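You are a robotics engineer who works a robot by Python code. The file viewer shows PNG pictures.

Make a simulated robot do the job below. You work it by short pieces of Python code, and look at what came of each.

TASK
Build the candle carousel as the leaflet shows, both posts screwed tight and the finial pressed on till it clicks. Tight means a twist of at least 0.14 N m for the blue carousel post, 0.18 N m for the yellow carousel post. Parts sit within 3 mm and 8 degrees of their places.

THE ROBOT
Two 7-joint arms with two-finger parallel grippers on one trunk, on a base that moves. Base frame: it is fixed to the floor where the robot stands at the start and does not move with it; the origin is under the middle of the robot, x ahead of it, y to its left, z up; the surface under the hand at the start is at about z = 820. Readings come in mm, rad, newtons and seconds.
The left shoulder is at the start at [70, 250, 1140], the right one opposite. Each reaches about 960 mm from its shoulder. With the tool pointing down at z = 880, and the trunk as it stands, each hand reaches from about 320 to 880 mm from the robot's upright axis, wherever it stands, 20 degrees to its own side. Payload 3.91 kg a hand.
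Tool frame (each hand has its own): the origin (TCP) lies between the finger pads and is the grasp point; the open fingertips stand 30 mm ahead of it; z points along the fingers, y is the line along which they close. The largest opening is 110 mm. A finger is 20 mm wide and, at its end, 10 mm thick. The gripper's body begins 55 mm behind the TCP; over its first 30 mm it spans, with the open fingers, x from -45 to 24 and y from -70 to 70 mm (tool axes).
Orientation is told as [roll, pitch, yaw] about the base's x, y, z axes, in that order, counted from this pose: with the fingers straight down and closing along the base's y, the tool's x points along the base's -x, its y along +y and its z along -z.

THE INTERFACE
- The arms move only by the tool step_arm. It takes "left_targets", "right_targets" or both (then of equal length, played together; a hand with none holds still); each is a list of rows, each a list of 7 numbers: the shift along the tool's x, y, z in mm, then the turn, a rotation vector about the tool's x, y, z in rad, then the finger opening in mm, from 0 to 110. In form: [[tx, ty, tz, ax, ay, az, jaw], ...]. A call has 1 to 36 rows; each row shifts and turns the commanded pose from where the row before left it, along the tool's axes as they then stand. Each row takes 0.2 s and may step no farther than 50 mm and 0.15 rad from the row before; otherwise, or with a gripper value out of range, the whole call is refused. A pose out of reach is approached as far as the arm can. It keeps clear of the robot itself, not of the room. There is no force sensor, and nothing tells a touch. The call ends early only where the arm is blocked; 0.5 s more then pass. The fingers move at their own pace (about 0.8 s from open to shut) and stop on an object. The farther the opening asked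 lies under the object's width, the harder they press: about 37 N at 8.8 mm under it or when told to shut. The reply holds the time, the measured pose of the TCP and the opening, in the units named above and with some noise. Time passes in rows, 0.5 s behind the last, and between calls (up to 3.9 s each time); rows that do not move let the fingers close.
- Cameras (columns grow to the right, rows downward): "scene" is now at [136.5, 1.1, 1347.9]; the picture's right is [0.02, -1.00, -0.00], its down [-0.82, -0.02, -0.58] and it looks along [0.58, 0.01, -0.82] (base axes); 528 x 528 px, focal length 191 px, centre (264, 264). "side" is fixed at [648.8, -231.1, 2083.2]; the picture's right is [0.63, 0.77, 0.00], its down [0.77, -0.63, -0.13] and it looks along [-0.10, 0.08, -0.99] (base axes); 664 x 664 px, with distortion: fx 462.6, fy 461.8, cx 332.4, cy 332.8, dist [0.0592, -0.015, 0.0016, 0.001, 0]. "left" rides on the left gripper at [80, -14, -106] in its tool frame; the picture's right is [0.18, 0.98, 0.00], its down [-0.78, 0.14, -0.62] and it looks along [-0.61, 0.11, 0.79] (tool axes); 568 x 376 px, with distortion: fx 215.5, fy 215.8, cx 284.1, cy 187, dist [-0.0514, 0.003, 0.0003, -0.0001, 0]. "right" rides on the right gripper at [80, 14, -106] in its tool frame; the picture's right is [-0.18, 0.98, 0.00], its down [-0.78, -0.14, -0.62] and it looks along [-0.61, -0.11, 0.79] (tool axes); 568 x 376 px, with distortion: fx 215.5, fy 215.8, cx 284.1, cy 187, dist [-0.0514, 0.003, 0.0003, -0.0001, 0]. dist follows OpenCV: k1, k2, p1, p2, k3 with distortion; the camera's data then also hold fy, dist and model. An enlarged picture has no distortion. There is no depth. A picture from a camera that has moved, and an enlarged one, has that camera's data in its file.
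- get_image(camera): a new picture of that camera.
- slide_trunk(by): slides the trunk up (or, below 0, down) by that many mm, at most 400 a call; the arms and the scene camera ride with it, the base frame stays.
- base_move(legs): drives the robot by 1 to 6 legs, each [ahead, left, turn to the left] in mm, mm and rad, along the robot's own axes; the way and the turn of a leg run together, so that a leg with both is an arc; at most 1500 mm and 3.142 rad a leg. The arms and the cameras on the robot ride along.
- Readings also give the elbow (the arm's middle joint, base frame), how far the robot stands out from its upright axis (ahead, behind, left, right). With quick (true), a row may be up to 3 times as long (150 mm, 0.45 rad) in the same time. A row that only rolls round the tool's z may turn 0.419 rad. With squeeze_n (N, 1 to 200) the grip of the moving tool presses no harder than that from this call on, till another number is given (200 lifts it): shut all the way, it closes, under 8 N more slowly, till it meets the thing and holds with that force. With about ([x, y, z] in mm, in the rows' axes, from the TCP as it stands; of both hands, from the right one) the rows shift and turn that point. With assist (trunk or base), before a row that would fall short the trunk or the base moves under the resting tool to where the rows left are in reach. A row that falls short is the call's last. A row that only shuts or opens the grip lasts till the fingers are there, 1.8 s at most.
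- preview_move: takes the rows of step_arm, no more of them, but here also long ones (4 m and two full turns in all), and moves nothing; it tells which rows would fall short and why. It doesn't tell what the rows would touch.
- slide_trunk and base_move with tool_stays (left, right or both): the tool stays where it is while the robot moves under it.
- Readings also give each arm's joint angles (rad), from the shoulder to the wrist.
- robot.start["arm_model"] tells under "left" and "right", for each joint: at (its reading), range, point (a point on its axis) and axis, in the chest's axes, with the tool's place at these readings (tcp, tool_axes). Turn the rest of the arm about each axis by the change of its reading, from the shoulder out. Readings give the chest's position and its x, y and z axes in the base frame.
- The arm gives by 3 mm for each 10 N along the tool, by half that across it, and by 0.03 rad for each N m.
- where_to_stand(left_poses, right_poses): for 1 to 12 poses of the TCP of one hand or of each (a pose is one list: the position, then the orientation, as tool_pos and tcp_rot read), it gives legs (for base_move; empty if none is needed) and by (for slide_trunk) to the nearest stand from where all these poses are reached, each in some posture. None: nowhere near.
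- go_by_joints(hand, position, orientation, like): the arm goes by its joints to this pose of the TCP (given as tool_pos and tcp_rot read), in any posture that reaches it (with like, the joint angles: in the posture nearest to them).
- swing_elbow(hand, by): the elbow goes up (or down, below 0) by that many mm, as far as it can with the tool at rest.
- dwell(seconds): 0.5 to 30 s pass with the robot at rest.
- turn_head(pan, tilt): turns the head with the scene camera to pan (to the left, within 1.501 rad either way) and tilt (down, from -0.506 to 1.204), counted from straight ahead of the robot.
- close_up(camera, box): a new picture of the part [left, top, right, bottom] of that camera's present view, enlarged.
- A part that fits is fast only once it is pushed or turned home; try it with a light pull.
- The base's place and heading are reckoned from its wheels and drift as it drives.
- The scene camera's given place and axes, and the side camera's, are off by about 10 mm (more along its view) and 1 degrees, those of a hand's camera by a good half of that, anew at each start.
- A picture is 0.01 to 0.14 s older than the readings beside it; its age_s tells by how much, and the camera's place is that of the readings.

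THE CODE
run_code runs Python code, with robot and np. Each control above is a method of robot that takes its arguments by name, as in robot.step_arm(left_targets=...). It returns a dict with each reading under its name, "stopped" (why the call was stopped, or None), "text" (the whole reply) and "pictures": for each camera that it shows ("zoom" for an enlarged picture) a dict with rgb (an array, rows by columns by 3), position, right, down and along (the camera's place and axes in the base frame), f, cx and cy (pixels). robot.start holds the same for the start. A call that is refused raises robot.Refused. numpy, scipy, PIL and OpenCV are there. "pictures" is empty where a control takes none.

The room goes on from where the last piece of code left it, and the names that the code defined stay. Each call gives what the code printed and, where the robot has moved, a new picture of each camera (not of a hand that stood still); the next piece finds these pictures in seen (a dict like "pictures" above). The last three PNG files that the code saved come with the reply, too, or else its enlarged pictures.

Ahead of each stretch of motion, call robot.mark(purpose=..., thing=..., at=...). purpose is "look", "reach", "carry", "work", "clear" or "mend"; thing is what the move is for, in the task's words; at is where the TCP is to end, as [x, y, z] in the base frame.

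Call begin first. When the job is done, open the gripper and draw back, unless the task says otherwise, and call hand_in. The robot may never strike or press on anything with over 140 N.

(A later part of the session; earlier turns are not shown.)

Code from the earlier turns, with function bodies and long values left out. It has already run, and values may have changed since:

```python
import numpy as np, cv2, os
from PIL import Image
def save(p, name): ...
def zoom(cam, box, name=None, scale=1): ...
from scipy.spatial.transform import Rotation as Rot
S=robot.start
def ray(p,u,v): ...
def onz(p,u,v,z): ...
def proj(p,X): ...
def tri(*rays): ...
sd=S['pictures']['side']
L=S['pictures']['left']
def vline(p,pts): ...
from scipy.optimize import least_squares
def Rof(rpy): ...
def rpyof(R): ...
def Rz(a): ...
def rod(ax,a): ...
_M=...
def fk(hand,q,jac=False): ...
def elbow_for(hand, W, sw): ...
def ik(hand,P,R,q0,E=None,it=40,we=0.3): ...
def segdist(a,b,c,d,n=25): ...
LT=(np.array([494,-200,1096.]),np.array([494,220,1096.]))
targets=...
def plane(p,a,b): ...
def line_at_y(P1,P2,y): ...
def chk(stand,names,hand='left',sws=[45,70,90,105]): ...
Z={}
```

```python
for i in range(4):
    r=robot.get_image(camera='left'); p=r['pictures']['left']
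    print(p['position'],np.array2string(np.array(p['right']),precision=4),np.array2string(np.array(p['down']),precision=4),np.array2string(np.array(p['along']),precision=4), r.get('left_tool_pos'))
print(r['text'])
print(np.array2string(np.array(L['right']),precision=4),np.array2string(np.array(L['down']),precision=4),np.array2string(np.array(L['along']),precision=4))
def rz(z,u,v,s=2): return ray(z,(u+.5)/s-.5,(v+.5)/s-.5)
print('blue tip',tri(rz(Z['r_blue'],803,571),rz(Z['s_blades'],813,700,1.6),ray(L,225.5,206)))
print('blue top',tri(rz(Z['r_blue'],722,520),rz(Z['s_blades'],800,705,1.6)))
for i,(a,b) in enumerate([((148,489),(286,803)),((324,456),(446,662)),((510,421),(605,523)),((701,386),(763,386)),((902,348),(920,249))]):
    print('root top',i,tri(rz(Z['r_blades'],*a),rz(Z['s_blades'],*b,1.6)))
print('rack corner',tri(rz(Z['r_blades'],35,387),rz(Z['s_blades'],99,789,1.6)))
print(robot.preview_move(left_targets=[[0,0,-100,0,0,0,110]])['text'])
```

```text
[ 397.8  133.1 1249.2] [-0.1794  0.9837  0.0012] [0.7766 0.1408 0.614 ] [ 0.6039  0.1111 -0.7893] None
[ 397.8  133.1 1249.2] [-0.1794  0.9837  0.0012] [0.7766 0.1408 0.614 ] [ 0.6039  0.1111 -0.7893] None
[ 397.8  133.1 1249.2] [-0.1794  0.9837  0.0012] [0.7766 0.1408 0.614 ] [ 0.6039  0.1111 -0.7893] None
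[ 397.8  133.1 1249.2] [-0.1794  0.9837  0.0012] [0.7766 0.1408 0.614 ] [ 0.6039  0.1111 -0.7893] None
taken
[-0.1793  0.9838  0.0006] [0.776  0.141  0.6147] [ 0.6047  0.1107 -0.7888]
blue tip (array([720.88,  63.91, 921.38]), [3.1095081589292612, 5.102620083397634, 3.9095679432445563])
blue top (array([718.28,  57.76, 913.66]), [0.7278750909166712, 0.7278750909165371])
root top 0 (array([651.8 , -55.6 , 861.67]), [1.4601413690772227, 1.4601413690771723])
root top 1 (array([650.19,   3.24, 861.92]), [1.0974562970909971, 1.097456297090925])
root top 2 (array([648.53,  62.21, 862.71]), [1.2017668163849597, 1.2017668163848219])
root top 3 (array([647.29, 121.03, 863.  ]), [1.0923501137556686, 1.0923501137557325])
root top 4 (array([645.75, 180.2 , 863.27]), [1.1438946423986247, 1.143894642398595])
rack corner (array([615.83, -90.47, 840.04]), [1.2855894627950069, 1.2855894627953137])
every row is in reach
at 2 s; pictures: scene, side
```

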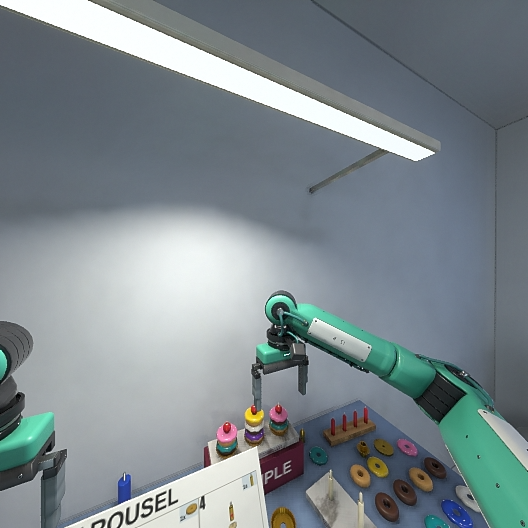

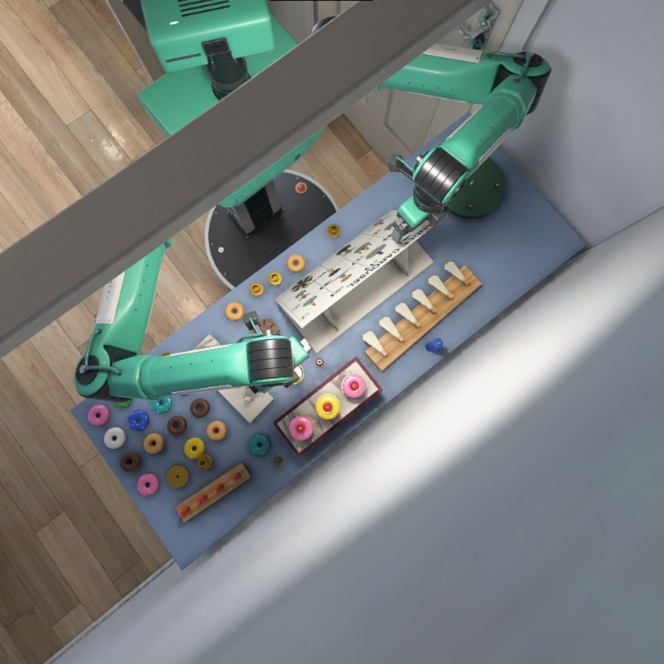

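```python
targets.update({'blue':(719,60,905),'blade1':(640,239,874),'blade6':(648,-55,874),'blade3':(644,62,874)})
for st in [(80,-150,10,220),(100,-130,10,230),(100,-170,15,230)]:
    chk(st,['blue','baseC','pegFar','baseTop','hi','yel','blade1','blade3','blade6','cup1','cup2','cup3','hub'],sws=[45,70,90])
for u,v in [(248,237.7),(283.9,209.3),(227.5,212.8)]:
    print([onz(sd,u,v,z) for z in (200,300)])
print([onz(sd,u,v,z) for (u,v) in [(205,245),(226,283),(335,205)] for z in (200,300)])
```

```text
stand (80, -150, 10, 220) shoulder [ 106.03  108.95 1360.5 ]
  blue D=669 45:(1.5,0.09,j6 0.8,cl 165,Ey 213 Ez 1344) 70:(1.4,0.22,j6 1.0,cl 133,Ey 259 Ez 1280) 90:(1.2,0.26,j6 1.2,cl 92,Ey 273 Ez 1220)
  baseC D=553 45:(1.7,1.09,j6 0.7,cl 232,Ey 491 Ez 1380) 70:(1.0,1.25,j6 1.0,cl 232,Ey 502 Ez 1294) 90:(0.4,1.17,j6 1.2,cl 232,Ey 482 Ez 1215)
  pegFar D=629 45:(1.5,1.00,j6 0.7,cl 278,Ey 478 Ez 1346) 70:(1.1,1.11,j6 1.0,cl 279,Ey 489 Ez 1274) 90:(0.7,1.07,j6 1.2,cl 278,Ey 474 Ez 1206)
  baseTop D=485 45:(2.6,1.00,j6 0.9,cl 315,Ey 461 Ez 1542) 70:(2.4,1.32,j6 1.2,cl 315,Ey 502 Ez 1434) 90:(1.1,1.43,j6 1.5,cl 315,Ey 507 Ez 1332)
  hi D=483 45:(2.8,0.92,j6 1.0,cl 374,Ey 437 Ez 1588) 70:(2.7,1.24,j6 1.3,cl 374,Ey 491 Ez 1478) 90:(1.9,1.44,j6 1.6,cl 374,Ey 508 Ez 1376)
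  yel D=433 45:(1.6,0.90,j6 0.7,cl 105,Ey 461 Ez 1374) 70:(1.1,1.13,j6 1.0,cl 105,Ey 492 Ez 1285) 90:(0.5,1.11,j6 1.2,cl 105,Ey 476 Ez 1202)
  blade1 D=624 45:(1.5,0.47,j6 0.7,cl 109,Ey 350 Ez 1344) 70:(1.3,0.62,j6 1.0,cl 97,Ey 392 Ez 1271) 90:(1.1,0.66,j6 1.2,cl 85,Ey 397 Ez 1203)
  blade3 D=616 45:(1.5,0.16,j6 0.7,cl 115,Ey 240 Ez 1346) 70:(1.3,0.32,j6 1.0,cl 87,Ey 297 Ez 1272) 90:(1.1,0.38,j6 1.2,cl 49,Ey 314 Ez 1203)
  blade6 D=639 45:(1.5,-0.08,j6 0.7,cl 121,Ey 147 Ez 1338) 70:(1.3,0.08,j6 1.0,cl 100,Ey 206 Ez 1269) 90:(1.2,0.14,j6 1.2,cl 64,Ey 228 Ez 1203)
  cup1 D=360 45:(1.5,0.22,j6 0.8,cl 141,Ey 261 Ez 1315) 70:(1.2,0.53,j6 1.0,cl 158,Ey 364 Ez 1247) 90:(1.0,0.71,j6 1.2,cl 193,Ey 408 Ez 1183)
  cup2 D=445 45:(1.6,-0.52,j6 0.6,cl 145,Ey -26 Ez 1356) 70:(1.3,-0.24,j6 1.0,cl 117,Ey 79 Ez 1271) 90:(1.1,-0.06,j6 1.2,cl 92,Ey 148 Ez 1192)
  cup3 D=479 45:(1.6,-0.66,j6 0.6,cl 157,Ey -76 Ez 1361) 70:(1.3,-0.40,j6 1.0,cl 125,Ey 17 Ez 1275) 90:(1.1,-0.22,j6 1.2,cl 93,Ey 82 Ez 1195)
  hub D=579 45:(1.5,-0.62,j6 0.6,cl 79,Ey -62 Ez 1342) 70:(1.3,-0.41,j6 0.9,cl 66,Ey 13 Ez 1264) 90:(1.1,-0.28,j6 1.2,cl 62,Ey 60 Ez 1191)
stand (100, -130, 10, 230) shoulder [ 126.03  128.95 1370.5 ]
  blue D=657 45:(1.5,0.07,j6 0.8,cl 175,Ey 227 Ez 1354) 70:(1.4,0.21,j6 1.0,cl 143,Ey 277 Ez 1287) 90:(1.2,0.26,j6 1.2,cl 100,Ey 292 Ez 1225)
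  baseC D=534 45:(1.7,1.11,j6 0.6,cl 232,Ey 513 Ez 1385) 70:(0.9,1.27,j6 1.0,cl 232,Ey 522 Ez 1299) 90:(0.3,1.16,j6 1.2,cl 232,Ey 499 Ez 1218)
  pegFar D=609 45:(1.5,1.03,j6 0.7,cl 280,Ey 502 Ez 1355) 70:(1.0,1.14,j6 1.0,cl 281,Ey 512 Ez 1281) 90:(0.6,1.08,j6 1.2,cl 280,Ey 494 Ez 1210)
  baseTop D=458 45:(2.6,1.01,j6 0.9,cl 315,Ey 482 Ez 1553) 70:(2.5,1.34,j6 1.2,cl 315,Ey 522 Ez 1441) 90:(0.8,1.45,j6 1.5,cl 315,Ey 526 Ez 1336)
  hi D=455 45:(2.8,0.92,j6 1.0,cl 374,Ey 456 Ez 1600) 70:(2.8,1.26,j6 1.3,cl 374,Ey 510 Ez 1487) 90:(1.9,1.49,j6 1.6,cl 374,Ey 527 Ez 1381)
  yel D=420 45:(1.6,0.88,j6 0.7,cl 105,Ey 478 Ez 1370) 70:(1.1,1.11,j6 1.0,cl 105,Ey 509 Ez 1285) 90:(0.4,1.10,j6 1.2,cl 105,Ey 493 Ez 1206)
  blade1 D=608 45:(1.5,0.47,j6 0.7,cl 117,Ey 368 Ez 1352) 70:(1.3,0.62,j6 1.0,cl 105,Ey 413 Ez 1277) 90:(1.0,0.66,j6 1.2,cl 94,Ey 418 Ez 1207)
  blade3 D=605 45:(1.5,0.13,j6 0.7,cl 121,Ey 249 Ez 1352) 70:(1.3,0.30,j6 1.0,cl 96,Ey 310 Ez 1277) 90:(1.1,0.37,j6 1.2,cl 57,Ey 329 Ez 1207)
  blade6 D=632 45:(1.5,-0.11,j6 0.7,cl 128,Ey 153 Ez 1344) 70:(1.3,0.05,j6 1.0,cl 109,Ey 214 Ez 1274) 90:(1.2,0.12,j6 1.2,cl 74,Ey 239 Ez 1208)
  cup1 D=361 45:(1.4,0.09,j6 0.8,cl 127,Ey 232 Ez 1310) 70:(1.2,0.41,j6 1.0,cl 135,Ey 345 Ez 1247) 90:(1.0,0.61,j6 1.2,cl 170,Ey 402 Ez 1187)
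  cup2 D=456 45:(1.5,-0.61,j6 0.6,cl 143,Ey -40 Ez 1358) 70:(1.3,-0.33,j6 0.9,cl 113,Ey 63 Ez 1275) 90:(1.1,-0.14,j6 1.2,cl 85,Ey 134 Ez 1197)
  cup3 D=492 45:(1.5,-0.74,j6 0.6,cl 156,Ey -85 Ez 1362) 70:(1.3,-0.48,j6 0.9,cl 122,Ey 6 Ez 1279) 90:(1.1,-0.30,j6 1.2,cl 90,Ey 71 Ez 1200)
  hub D=588 45:(1.5,-0.68,j6 0.6,cl 78,Ey -65 Ez 1343) 70:(1.3,-0.47,j6 0.9,cl 63,Ey 8 Ez 1267) 90:(1.1,-0.34,j6 1.1,cl 57,Ey 55 Ez 1196)
stand (100, -170, 15, 230) shoulder [ 103.36   90.24 1370.5 ]
  blue D=675 45:(1.5,0.02,j6 0.8,cl 164,Ey 203 Ez 1345) 70:(1.4,0.15,j6 1.0,cl 132,Ey 247 Ez 1283) 90:(1.2,0.20,j6 1.2,cl 93,Ey 260 Ez 1225)
  baseC D=571 45:(1.6,1.01,j6 0.7,cl 232,Ey 473 Ez 1379) 70:(1.1,1.16,j6 1.0,cl 232,Ey 481 Ez 1297) 90:(0.6,1.11,j6 1.2,cl 232,Ey 461 Ez 1220)
  pegFar D=647 45:(1.5,0.91,j6 0.7,cl 275,Ey 458 Ez 1342) 70:(1.1,1.01,j6 1.0,cl 277,Ey 467 Ez 1275) 90:(0.8,0.99,j6 1.2,cl 275,Ey 452 Ez 1211)
  baseTop D=501 45:(2.4,0.97,j6 0.9,cl 315,Ey 447 Ez 1542) 70:(2.1,1.26,j6 1.2,cl 315,Ey 485 Ez 1436) 90:(1.2,1.35,j6 1.5,cl 315,Ey 488 Ez 1337)
  hi D=498 45:(2.6,0.90,j6 1.0,cl 374,Ey 424 Ez 1588) 70:(2.5,1.21,j6 1.3,cl 374,Ey 474 Ez 1481) 90:(1.7,1.36,j6 1.6,cl 374,Ey 490 Ez 1381)
  yel D=448 45:(1.6,0.85,j6 0.6,cl 105,Ey 449 Ez 1377) 70:(1.1,1.07,j6 1.0,cl 105,Ey 474 Ez 1290) 90:(0.6,1.07,j6 1.2,cl 105,Ey 456 Ez 1208)
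  blade1 D=635 45:(1.5,0.40,j6 0.7,cl 106,Ey 337 Ez 1343) 70:(1.3,0.54,j6 1.0,cl 92,Ey 375 Ez 1273) 90:(1.1,0.58,j6 1.2,cl 79,Ey 378 Ez 1208)
  blade3 D=622 45:(1.5,0.10,j6 0.7,cl 113,Ey 231 Ez 1348) 70:(1.3,0.26,j6 1.0,cl 85,Ey 286 Ez 1275) 90:(1.1,0.32,j6 1.2,cl 49,Ey 302 Ez 1208)
  blade6 D=641 45:(1.5,-0.13,j6 0.7,cl 120,Ey 140 Ez 1341) 70:(1.3,0.02,j6 1.0,cl 98,Ey 198 Ez 1272) 90:(1.2,0.09,j6 1.2,cl 64,Ey 219 Ez 1208)
  cup1 D=367 45:(1.4,0.22,j6 0.8,cl 148,Ey 275 Ez 1316) 70:(1.2,0.53,j6 1.0,cl 173,Ey 369 Ez 1250) 90:(0.9,0.71,j6 1.2,cl 199,Ey 405 Ez 1188)
  cup2 D=442 45:(1.5,-0.56,j6 0.6,cl 144,Ey -28 Ez 1355) 70:(1.3,-0.28,j6 1.0,cl 119,Ey 80 Ez 1273) 90:(1.1,-0.08,j6 1.2,cl 99,Ey 151 Ez 1196)
  cup3 D=474 45:(1.5,-0.71,j6 0.6,cl 156,Ey -82 Ez 1361) 70:(1.3,-0.44,j6 0.9,cl 126,Ey 16 Ez 1277) 90:(1.1,-0.25,j6 1.2,cl 98,Ey 83 Ez 1199)
  hub D=574 45:(1.5,-0.67,j6 0.6,cl 79,Ey -68 Ez 1346) 70:(1.3,-0.45,j6 0.9,cl 67,Ey 10 Ez 1268) 90:(1.1,-0.31,j6 1.2,cl 65,Ey 59 Ez 1196)
[array([-82.35, -90.08, 200.  ]), array([-43.53, -97.56, 300.  ])]
[array([-84.09, 104.71, 200.  ]), array([-45.17,  86.88, 300.  ])]
[array([-222.56,  -89.57,  200.  ]), array([-176.29,  -97.08,  300.  ])]
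[array([-170.82, -248.83,  200.  ]), array([-127.3 , -247.89,  300.  ]), array([  13.44, -281.19,  200.  ]), array([  47.18, -278.53,  300.  ]), array([ 38.71, 284.37, 200.  ]), array([ 71.11, 257.  , 300.  ])]
at 2 s; pictures: none, as the robot has not moved
```

```python
z1=zoom('scene',[235,280,355,400],'a.png',2)
z2=zoom('side',[225,300,335,410],'b.png',1.6)
def overlay(p,polys,name,scale=2,cols=None,crop=None):
    im=cv2.resize(p['rgb'],None,fx=scale,fy=scale,interpolation=cv2.INTER_CUBIC)
    for i,P in enumerate(polys):
        uv=(proj(p,P)+.5)*scale-.5
        c=(255,0,255) if cols is None else cols[i%len(cols)]
        if len(uv)==1: cv2.drawMarker(im,tuple(np.round(uv[0]).astype(int).tolist()),c,cv2.MARKER_CROSS,9,1)
        else: cv2.polylines(im,[np.round(uv*16).astype(np.int32)],False,c,1,cv2.LINE_AA,4)
    if crop: im=im[crop[1]:crop[3],crop[0]:crop[2]]
    Image.fromarray(im).save(name)
def circ(c,r,n=48,R=np.eye(3)):
    a=np.linspace(0,2*np.pi,n+1); return np.array(c,float)+r*np.stack([np.cos(a),np.sin(a),0*a],1)@R.T
T=np.array([545,-279,1145.])
def rect(z,x0=-24,x1=45,y=70): return np.array([T+[x0,-y,z],T+[x1,-y,z],T+[x1,y,z],T+[x0,y,z],T+[x0,-y,z]])
overlay(z2,[rect(55),rect(110),circ(T+[0,0,190],50)],'b.png',1.6,[(255,0,255),(255,255,0),(255,0,0)])
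overlay(z1,[rect(55),rect(110),circ(T+[0,0,190],50)],'a.png',2,[(255,0,255),(255,255,0),(255,0,0)])
```

```text
at 2 s; pictures: b.png, a.png
```

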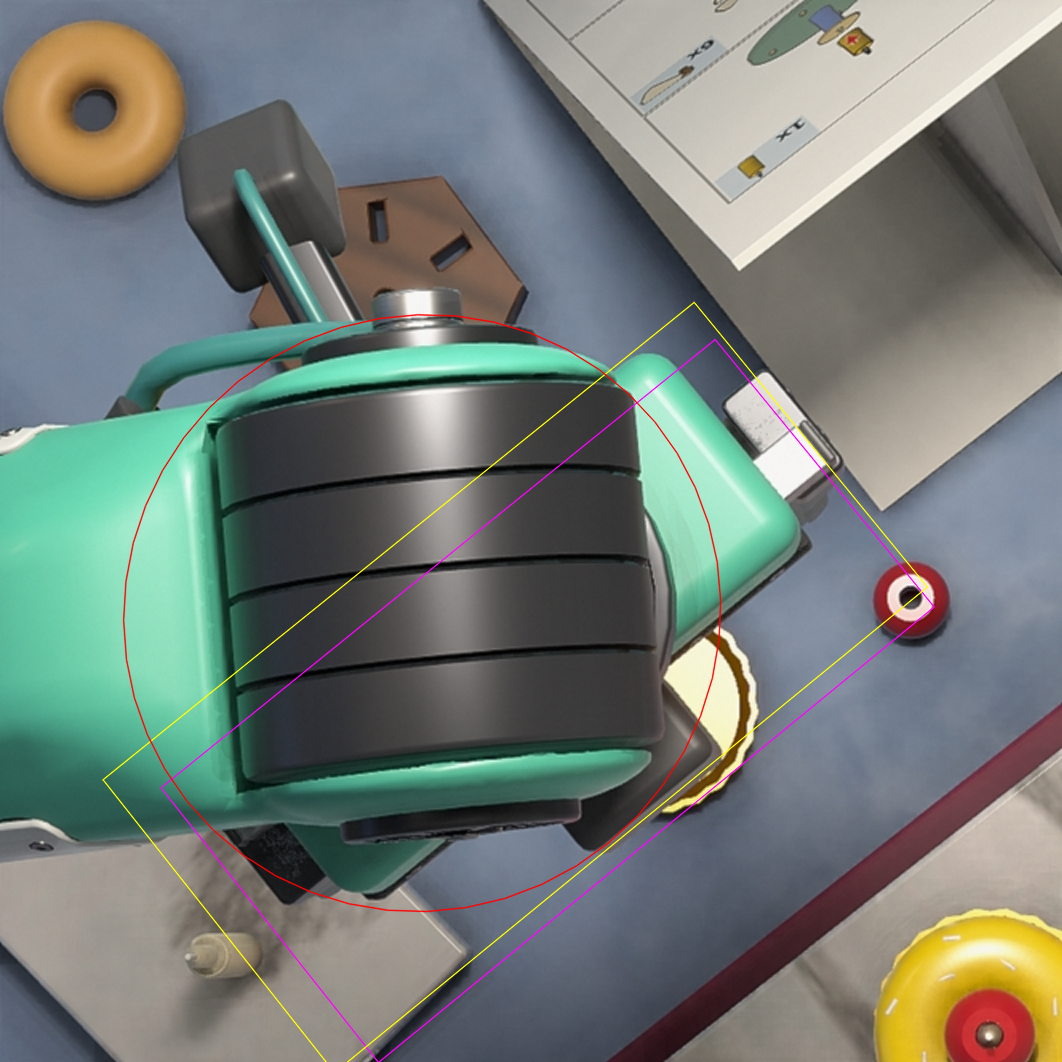

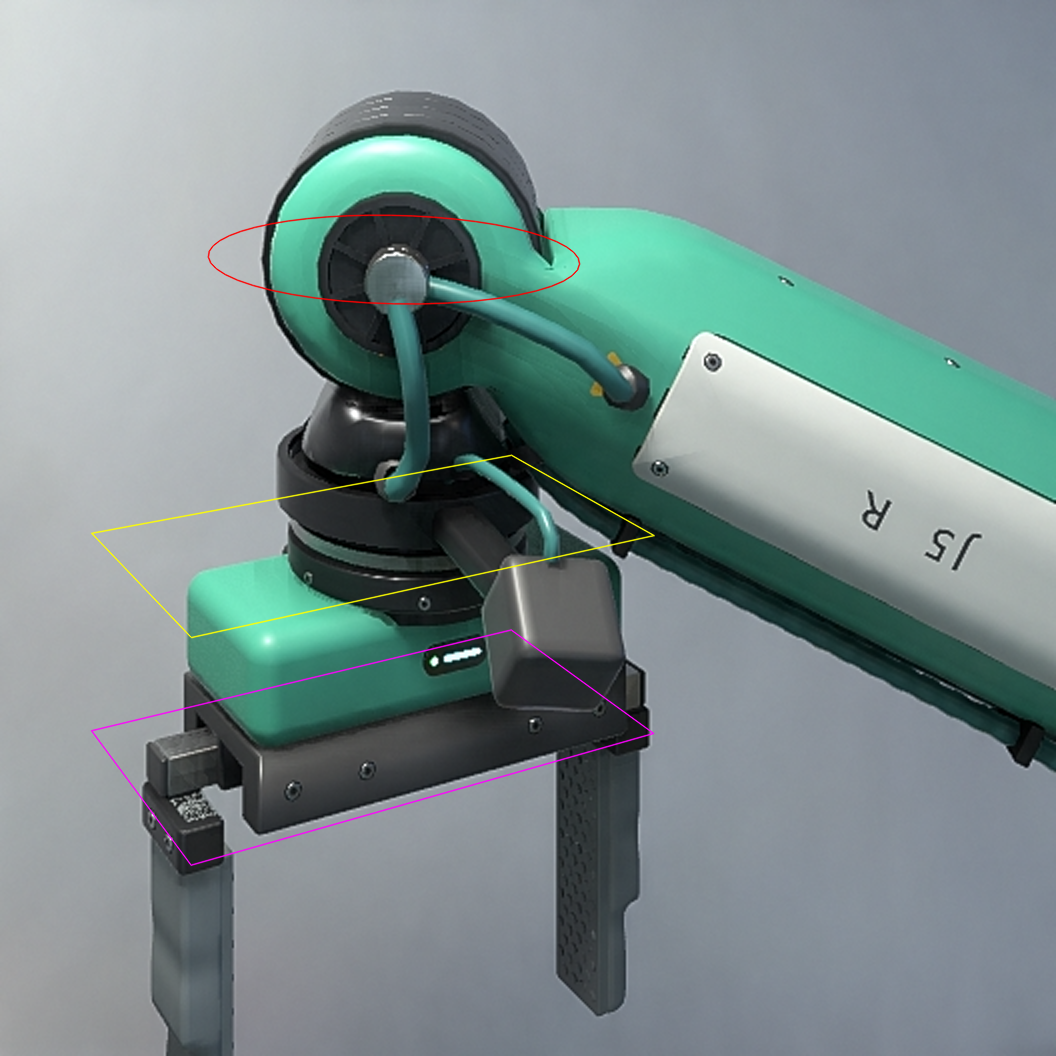

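```python
LOG=[]; ST={'r':S}
def note(r,tag=''):
    if r.get('left_tool_pos') is not None:
        ST['r']=r; LOG.append((tag,{k:v for k,v in r.items() if k not in('pictures','text','arm_model')}))
        print('[%s] t=%.1f'%(tag,r['t']),'pos',np.array(r['left_tool_pos']),'rot',np.array2string(np.array(r['left_tcp_rot']),precision=3),'jaw',r['left_grip_width'],'elbow',np.array(r['left_elbow']),'q',np.array(r['left_joint angles']),'chest z',r['chest position'][2],'stopped:',r['stopped'])
    return r
def leg_to(x,y,th):
    x0,y0,t0=ST['r']['robot x, y, heading']
    d=Rz(-t0)[:2,:2]@np.array([x-x0,y-y0]); a=th-t0
    if abs(a)>1e-4:
        V=np.array([[np.sin(a),-(1-np.cos(a))],[1-np.cos(a),np.sin(a)]])/a; d=np.linalg.solve(V,d)
    return [float(d[0]),float(d[1]),float(a)]
robot.mark(purpose="reach", thing="blue carousel post", at=[543,28,1363])
note(robot.slide_trunk(by=220),'trunk')
r=note(robot.base_move(legs=[leg_to(80,-160,0.087)]),'base')
r=note(robot.turn_head(pan=0.45,tilt=0.9),'head')
print(r['text'])
```

```text
[trunk] t=4.8 pos [ 480.2  145.8 1362.9] rot [0.    0.002 0.   ] jaw 110.2 elbow [ 397.2  478.6 1405.5] q [ 1.68  0.65 -1.16  1.97 -1.29  1.97 -1.75] chest z 1359.9 stopped: None
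[base] t=7.0 pos [ 547.1   20.1 1363.2] rot [0.001 0.001 0.078] jaw 110.2 elbow [ 439.9  341.  1406.3] q [ 1.69  0.65 -1.16  1.97 -1.28  1.97 -1.74] chest z 1361.3 stopped: None
[head] t=8.6 pos [ 547.5   19.  1363.2] rot [0.001 0.001 0.08 ] jaw 110.2 elbow [ 437.7  343.5 1405.7] q [ 1.69  0.65 -1.16  1.97 -1.28  1.97 -1.74] chest z 1361.3 stopped: None
t: 8.6
left_tool_pos: [547.5, 19.0, 1363.2]
left_tcp_rot: [0.001, 0.001, 0.08]
left_grip_width: 110.2
left_joint angles: [1.686, 0.651, -1.162, 1.97, -1.285, 1.969, -1.744]
left_elbow: [437.7, 343.5, 1405.7]
right_tool_pos: [645.3, -398.4, 1366.8]
right_tcp_rot: [0.0, 0.001, 0.08]
right_grip_width: 110.2
right_joint angles: [1.674, 0.874, -1.175, 1.806, -1.384, 2.012, -2.155]
right_elbow: [458.0, -680.0, 1395.6]
trunk travel left (down, up): [-796.0, 144.0]
robot x, y, heading: [81.6, -166.4, 0.077]
stands out: [600.0, 290.0, 557.0, 628.0]
chest position: [85.7, -164.5, 1361.3]
chest axes: [[0.9969, 0.079, -0.0039], [-0.079, 0.9969, 0.0004], [0.004, -0.0001, 1.0]]
head pan, tilt: [0.449, 0.899]
at 9 s; pictures: scene, right, left, side
```

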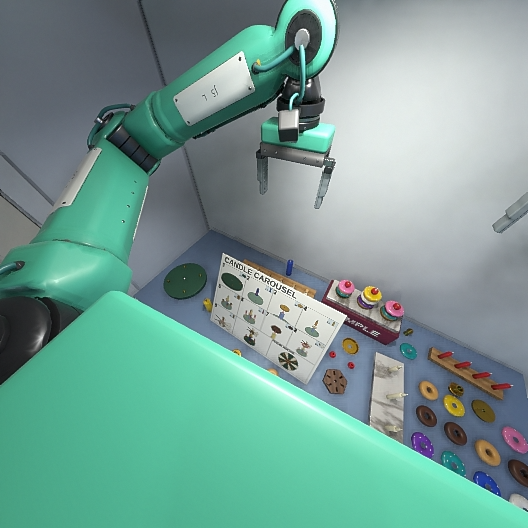

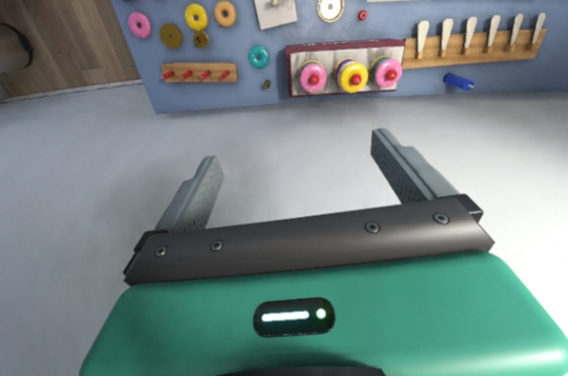

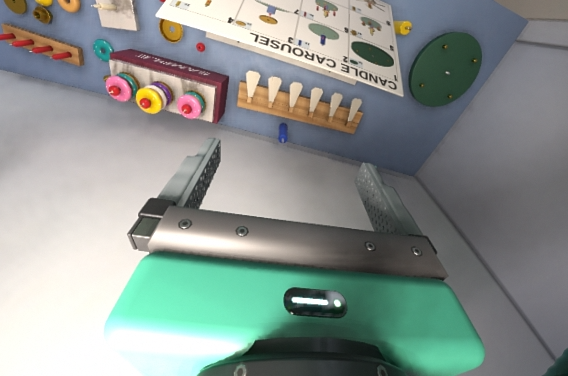

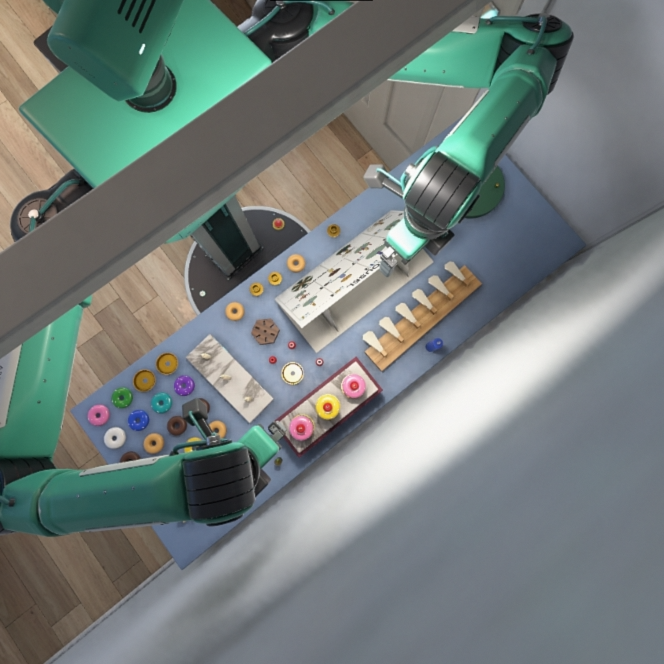

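```python
from scipy.spatial.transform import Slerp
def Gof(p):
    R=np.stack([p['right'],p['down'],p['along']],1).astype(float); U,_,Vt=np.linalg.svd(R); return np.array(p['position'],float),U@Vt
# nominal camera in tool frame
_c=np.array([80,-14,-106.]); _al=np.array([0,0,30.])-_c; _al/=np.linalg.norm(_al)
samples=[(S,L),(LOG[-1][1],seen['left'])]
for rd,p in samples:
    P,Rc=Gof(p); Rt=Rof(rd['left_tcp_rot']); print(Rt.T@(P-np.array(rd['left_tool_pos'])),np.array2string(Rt.T@Rc,precision=4))
v1=seen['left']
a=zoom('left',[170,125,260,185],'a.png',2)
b=zoom('left',[335,150,425,210],'b.png',2)
c=zoom('left',[110,120,460,300],'c.png',2)
Z['fingL']=a;Z['fingR']=b;Z['fingAll']=c
```

```text
[  81.71  -14.61 -104.11] [[ 0.1793 -0.7748 -0.6062]
 [ 0.9838  0.1398  0.1123]
 [-0.0022 -0.6166  0.7873]]
[  82.22  -13.07 -104.93] [[ 0.18   -0.7753 -0.6054]
 [ 0.9837  0.1403  0.1127]
 [-0.0024 -0.6158  0.7879]]
at 9 s; pictures: a.png, b.png, c.png
```

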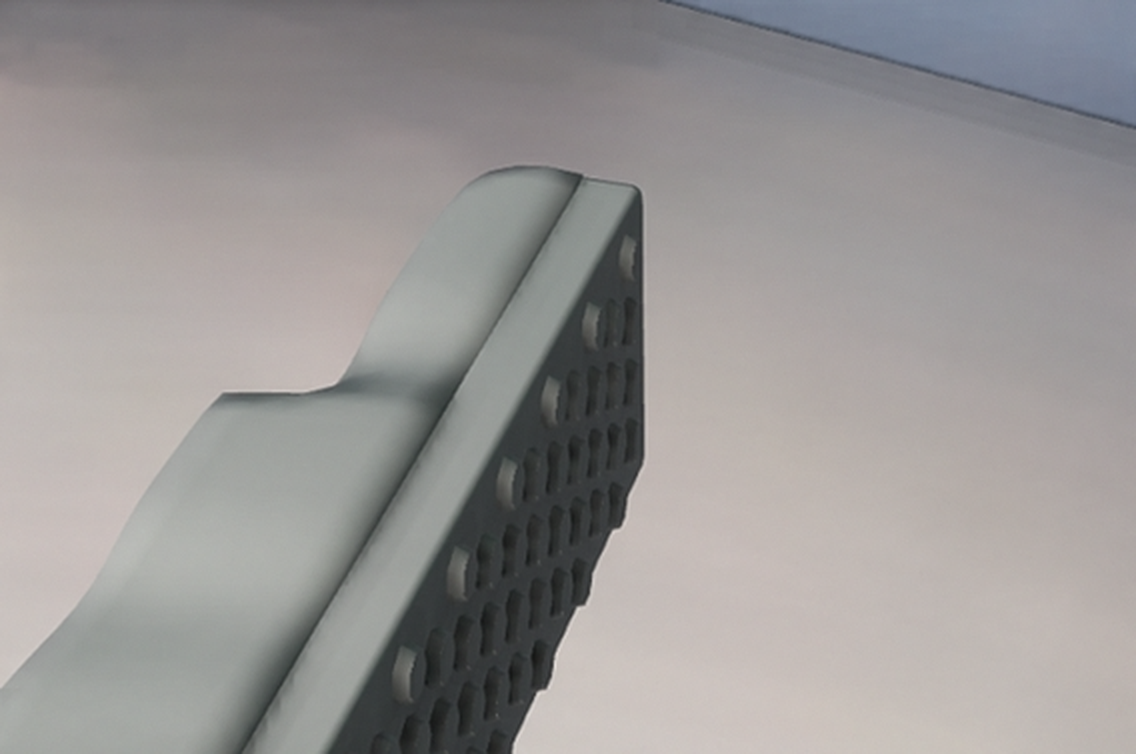

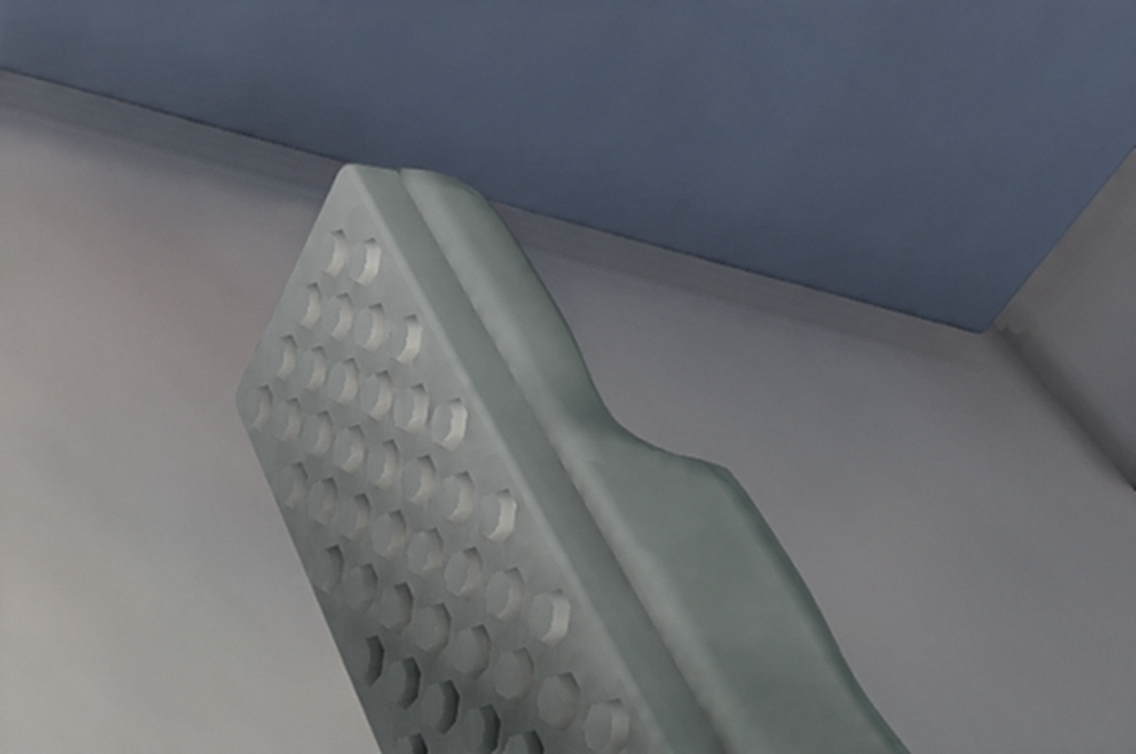

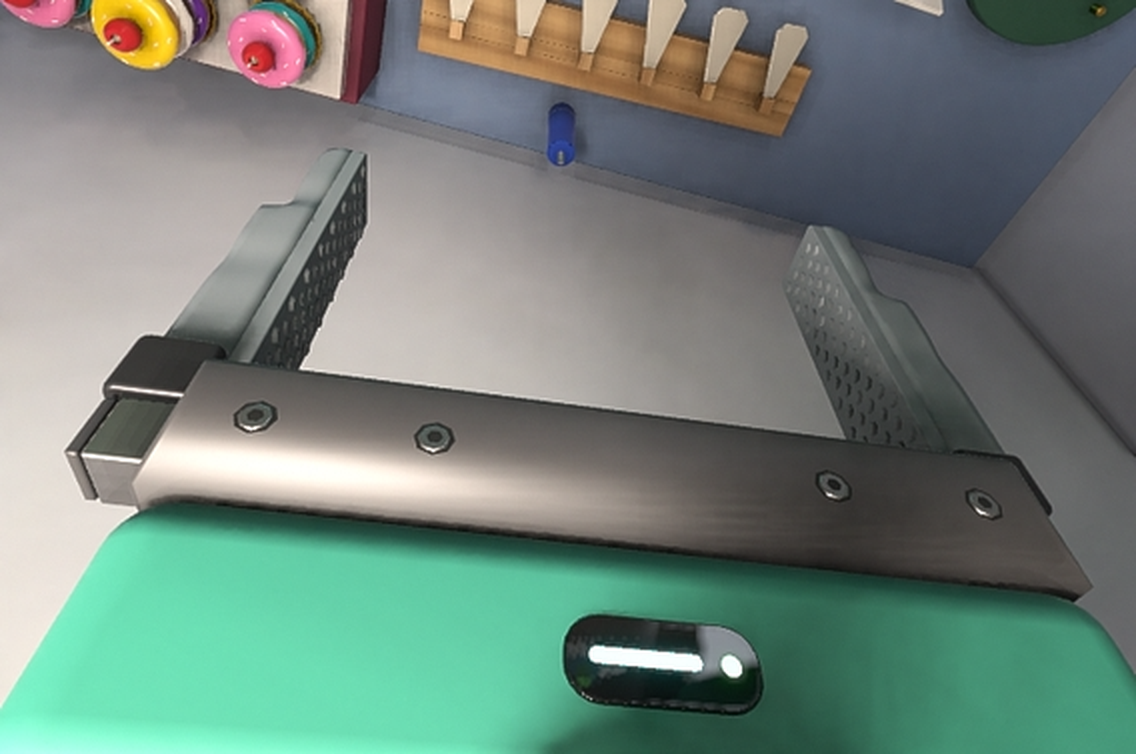

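```python
_r=np.array([0.1797,0.9837,0]); _r/=np.linalg.norm(_r); _a=np.array([-0.6058,0.1107,0.7879]); _a-=_r*(_a@_r); _a/=np.linalg.norm(_a)
XR=np.stack([_r,np.cross(_a,_r),_a],1); XP=np.array([80,-14,-106.])
def hand_of(p):
    P,Rc=Gof(p); Rt=Rc@XR.T; return P-Rt@XP,Rt
CAL={'d':np.zeros(6)}
def cal(p,d=None,frame='base'):
    d=CAL['d'] if d is None else d
    if frame=='base': T,Rt=hand_of(p)
    else: T,Rt=np.zeros(3),np.eye(3)
    Rc=Rt@Rot.from_rotvec(d[3:6]).as_matrix()@XR
    q=dict(p); q['position']=T+Rt@(XP+d[:3]); q['right'],q['down'],q['along']=Rc.T
    return q
def px(u,v,s=2): return np.array([(u+.5)/s-.5,(v+.5)/s-.5])
FOBS=[(Z['fingL'],px(642,186),[10,-55.1,30]),(Z['fingL'],px(644,463),[-10,-55.1,30]),(Z['fingR'],px(346,163),[10,55.1,30]),(Z['fingR'],px(236,401),[-10,55.1,30])]
def fres(d): return np.concatenate([(proj(cal(z,d,'tool'),X)[0]-uv) for z,uv,X in FOBS]+[d[:3]/4,d[3:]/0.008])
print(fres(np.zeros(6))[:8])
s=least_squares(fres,np.zeros(6)); print(s.x[:3],np.degrees(s.x[3:]),s.fun[:8])
CAL['d']=s.x
print(hand_of(v1))
Z['v1_base']=zoom('left',[385,15,505,115],'a.png',2)
Z['v1_rack']=zoom('left',[230,65,370,150],'b.png',2)
```

```text
[-89.87 -27.21 -83.82  -9.94 -21.36 -13.96 -27.29  -1.09]
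[ 7.59 -5.92 -7.59] [ 0.48 -0.74  0.35] [-0.03 -1.82  0.55  2.14  1.44 -1.79 -2.15  1.71]
(array([ 545.14,   20.01, 1362.13]), array([[-1.  , -0.08, -0.  ],
       [-0.08,  1.  ,  0.  ],
       [ 0.  ,  0.  , -1.  ]]))
at 9 s; pictures: a.png, b.png
```

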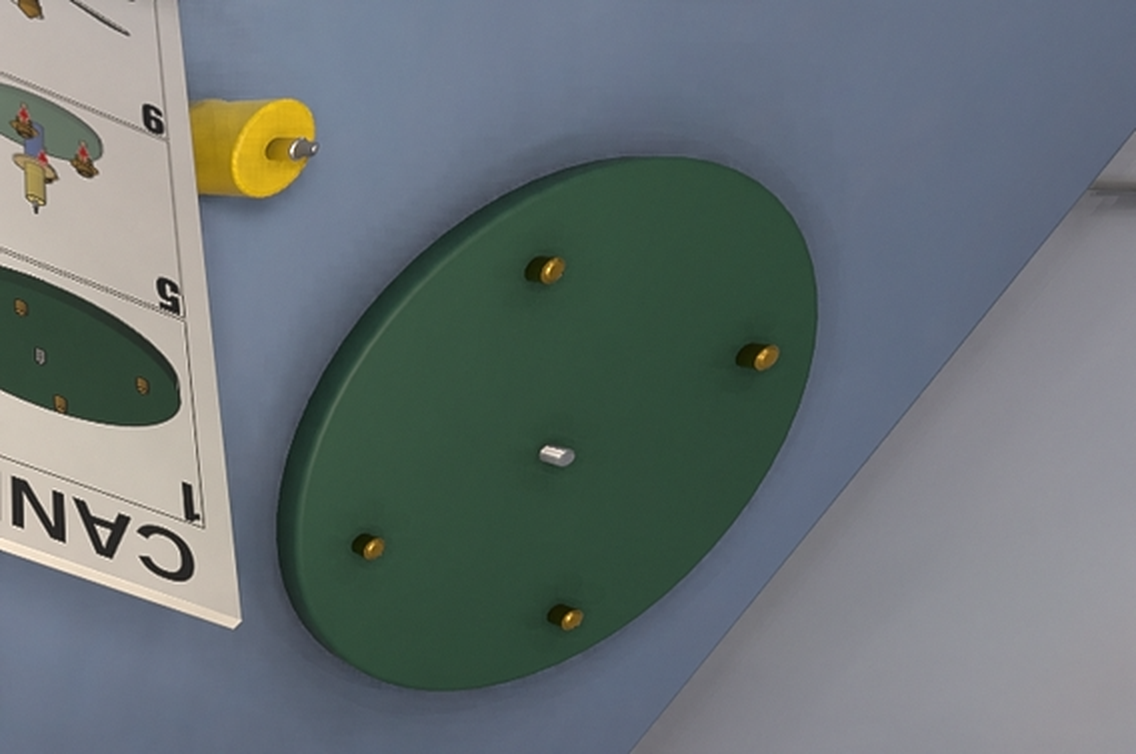

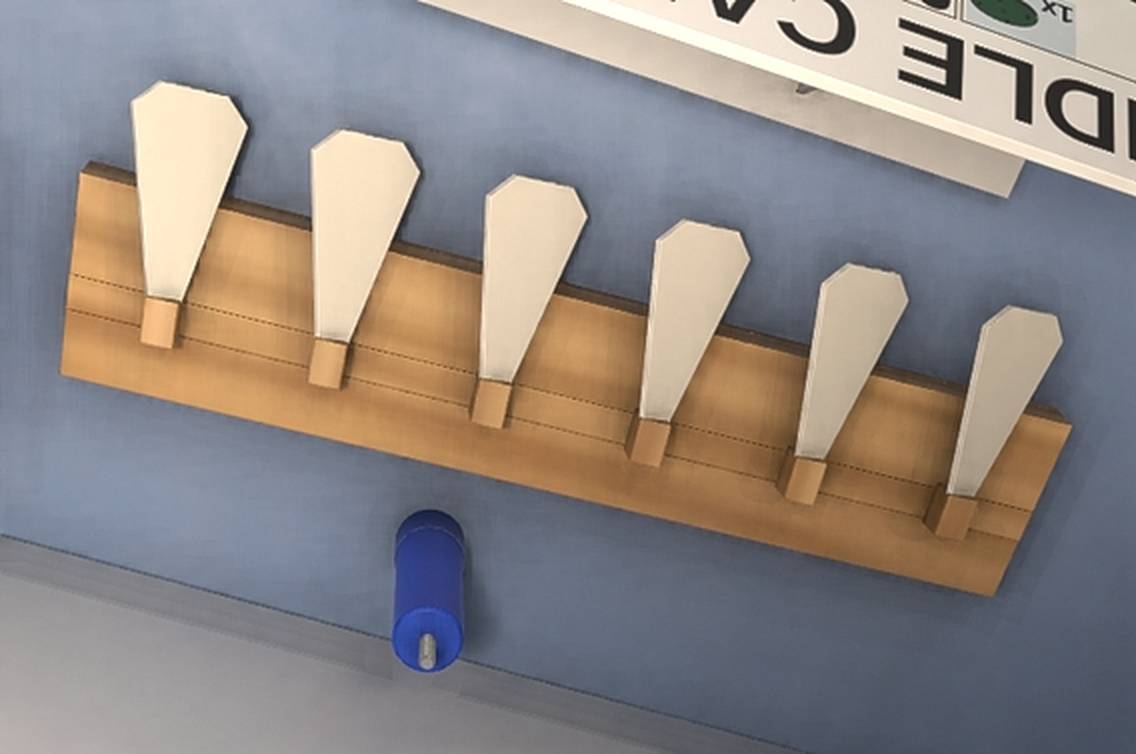

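```python
CMD={}
def snap():
    p=robot.get_image(camera='left')['pictures']['left']; ST['p']=p; ST['P'],ST['R']=hand_of(p); return p
def sync():
    snap(); CMD['P']=ST['P'].copy(); CMD['R']=ST['R'].copy()
    CMD.setdefault('jaw',110.)
def Ry(y): return Rof([0,0,y]) if np.isscalar(y) else np.array(y)
def yaw_of(R): return float(np.arctan2(-R[0,1],R[1,1]))
def plan(wps,v=45.,w=0.14,blend=45.,acc=16.,vend=None):
    # wps: list of (P, yaw|R|None, jaw|None); returns poses, one for each row
    Ps=[CMD['P']]; Rs=[CMD['R']]; Js=[CMD['jaw']]
    for P,R,j in wps:
        Ps.append(Ps[-1] if P is None else np.array(P,float)); Rs.append(Rs[-1] if R is None else Ry(R)); Js.append(Js[-1] if j is None else float(j))
    n=len(Ps)-1; Ps=np.array(Ps); sl=Slerp(np.arange(n+1),Rot.from_matrix(np.array(Rs)))
    Ls=np.linalg.norm(np.diff(Ps,axis=0),axis=1)
    u=np.linspace(0,n,400*n+1); X=np.stack([np.interp(u,np.arange(n+1),Ps[:,k]) for k in range(3)],1)
    for i in range(1,n):
        if min(Ls[i-1],Ls[i])<1e-6: continue
        b=min(blend,.45*Ls[i-1],.45*Ls[i]); f0=b/Ls[i-1]; f1=b/Ls[i]
        A=Ps[i]+(Ps[i-1]-Ps[i])*f0; B=Ps[i]+(Ps[i+1]-Ps[i])*f1
        m=(u>i-f0)&(u<i+f1); t=np.where(u[m]<i,.5*(u[m]-(i-f0))/f0,.5+.5*(u[m]-i)/f1)[:,None]
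        X[m]=(1-t)**2*A+2*t*(1-t)*Ps[i]+t*t*B
    RR=sl(u); da=(RR[:-1].inv()*RR[1:]).magnitude(); dx=np.linalg.norm(np.diff(X,axis=0),axis=1)
    ds=np.maximum(np.maximum(dx,da*v/w),1e-6); s=np.r_[0,np.cumsum(ds)]
    ve=acc*.5 if vend is None else vend
    sm=.5*(s[1:]+s[:-1]); vel=np.minimum(v,np.minimum(np.sqrt((acc*.5)**2+2*acc*sm),np.sqrt(ve**2+1.4*acc*(s[-1]-sm))))
    tt=np.r_[0,np.cumsum(ds/vel)]; N=max(1,int(np.ceil(tt[-1])))
    uk=np.interp(np.linspace(0,tt[-1],N+1)[1:],tt,u)
    return [(np.array([np.interp(k,u,X[:,i]) for i in range(3)]),sl(min(k,n)).as_matrix(),float(np.interp(k,np.arange(n+1),Js))) for k in uk]
def rows_of(poses):
    P,R=CMD['P'],CMD['R']; rows=[]
    for P1,R1,j in poses:
        rows.append([float(x) for x in np.r_[R.T@(P1-P),Rot.from_matrix(R.T@R1).as_rotvec(),np.clip(j,0,110)]]); P,R=P1,R1
    return rows
def run(poses,tag='',**kw):
    while poses:
        part,poses=poses[:36],poses[36:]
        r=robot.step_arm(left_targets=rows_of(part),**kw); note(r,tag)
        CMD['P'],CMD['R'],CMD['jaw']=part[-1]
        if r['stopped']: print(r['text']); break
    snap(); e=ST['P']-CMD['P']
    print('   hand',ST['P'],'rpy',np.array2string(rpyof(ST['R']),precision=4),'err',e,'rot err',np.array2string(Rot.from_matrix(ST['R']@CMD['R'].T).as_rotvec(),precision=4))
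    return r
def go(wps,tag='',kw={},pv=True,**k):
    poses=plan(wps,**k)
    if pv:
        t=robot.preview_move(left_targets=rows_of(poses[:36]))['text']
        if 'every row is in reach' not in t: print('PREVIEW:',t); raise RuntimeError('not in reach')
    return run(poses,tag,**kw)
def armpts():
    r=ST['r']; C=np.array(r['chest position']); A=np.array(r['chest axes']).T
    P,R,pts=fk('left',r['left_joint angles']); return C+pts@A.T
def swivel():
    p=armpts(); Sh,E,W=p[1],p[3],p[5]; u=(W-Sh)/np.linalg.norm(W-Sh); upv=np.array([0,0,1.])-u*u[2]; upv/=np.linalg.norm(upv); out=-np.cross(u,upv)
    return np.degrees(np.arctan2((E-Sh)@out,(E-Sh)@upv)), min(segdist(Sh,E,*LT),segdist(E,W,*LT))
sync()
print('blue guess',onz(cal(Z['v1_rack']),*px(428,640),905))
print(swivel())
robot.mark(purpose="reach", thing="blue carousel post", at=[705,60,1110])
r=go([([690,57,1200],-0.02,70),([705,60,1110],-0.02,60)],'above blue')
print(swivel())
```

```text
blue guess [732.06  55.91 905.  ]
(np.float64(102.78752784735902), np.float64(332.0661013705574))
[above blue] t=11.6 pos [ 707.2   60.5 1111.3] rot [ 0.    -0.004 -0.022] jaw 59.8 elbow [ 448.6  330.9 1335.2] q [ 1.5   0.62 -1.61  1.57 -1.63  1.49 -2.29] chest z 1359.2 stopped: None
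   hand [ 703.58   60.93 1112.21] rpy [-0.0009 -0.0015 -0.0246] err [-1.42  0.93  2.21] rot err [-0.001  -0.0015 -0.0046]
(np.float64(88.92050968053941), np.float64(233.80484276343014))
at 12 s; pictures: scene, left, side
```

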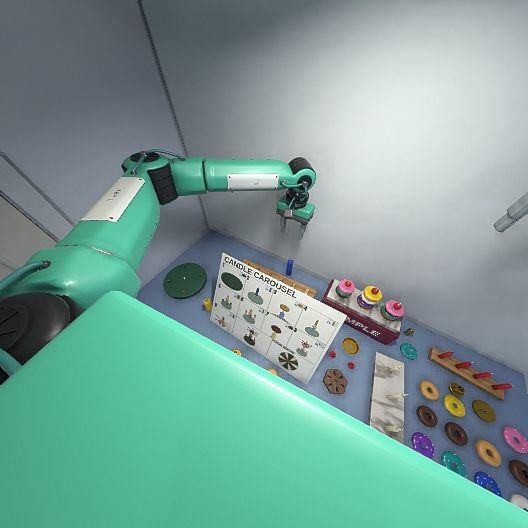

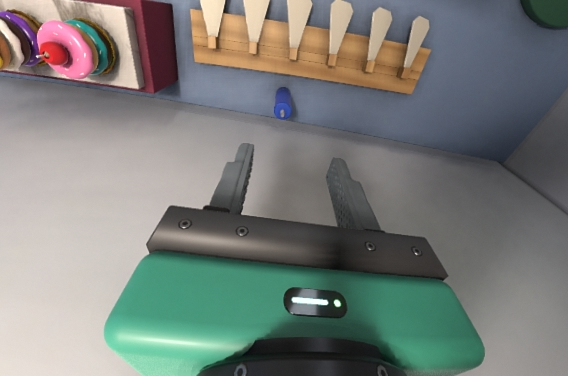

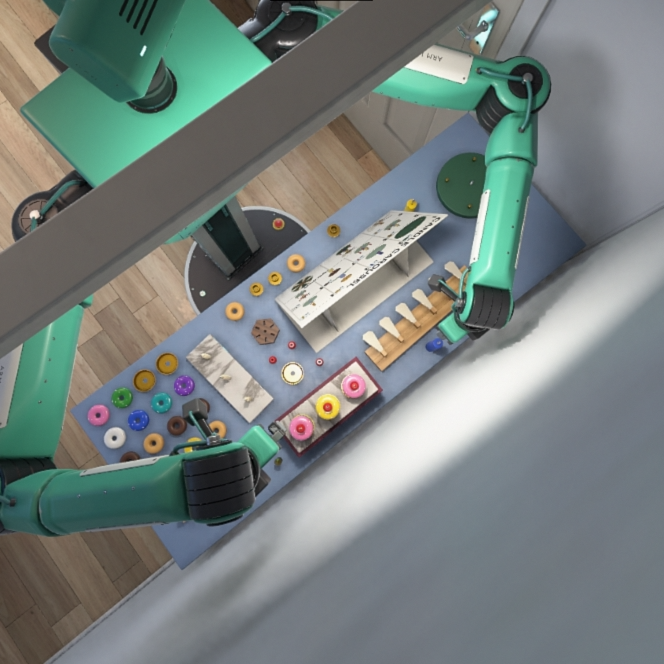

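```python
print(r['pictures'].keys())
for nm,p in [('step',r['pictures'].get('left')),('snap',ST['p']),('seen',seen['left'])]:
    if p: P,R=hand_of(p); print(nm,P,np.array2string(rpyof(R),precision=4),p.get('age_s'))
rr=ST['r']; C=np.array(rr['chest position']); A=np.array(rr['chest axes']).T
print('fk',C+A@fk('left',rr['left_joint angles'])[0])
Z['v2_rack']=zoom('left',[180,0,440,130],'a.png',2)
Z['v2_f']=zoom('left',[225,80,360,200],'b.png',2)
Z['v2_blue']=zoom('left',[238,72,328,132],'c.png',2)
```

```text
dict_keys([])
snap [ 703.58   60.93 1112.21] [-0.0009 -0.0015 -0.0246] 0.026
seen [ 703.58   60.93 1112.21] [-0.0009 -0.0015 -0.0246] 0.026
fk [ 703.79   61.37 1114.88]
at 12 s; pictures: a.png, b.png, c.png
```

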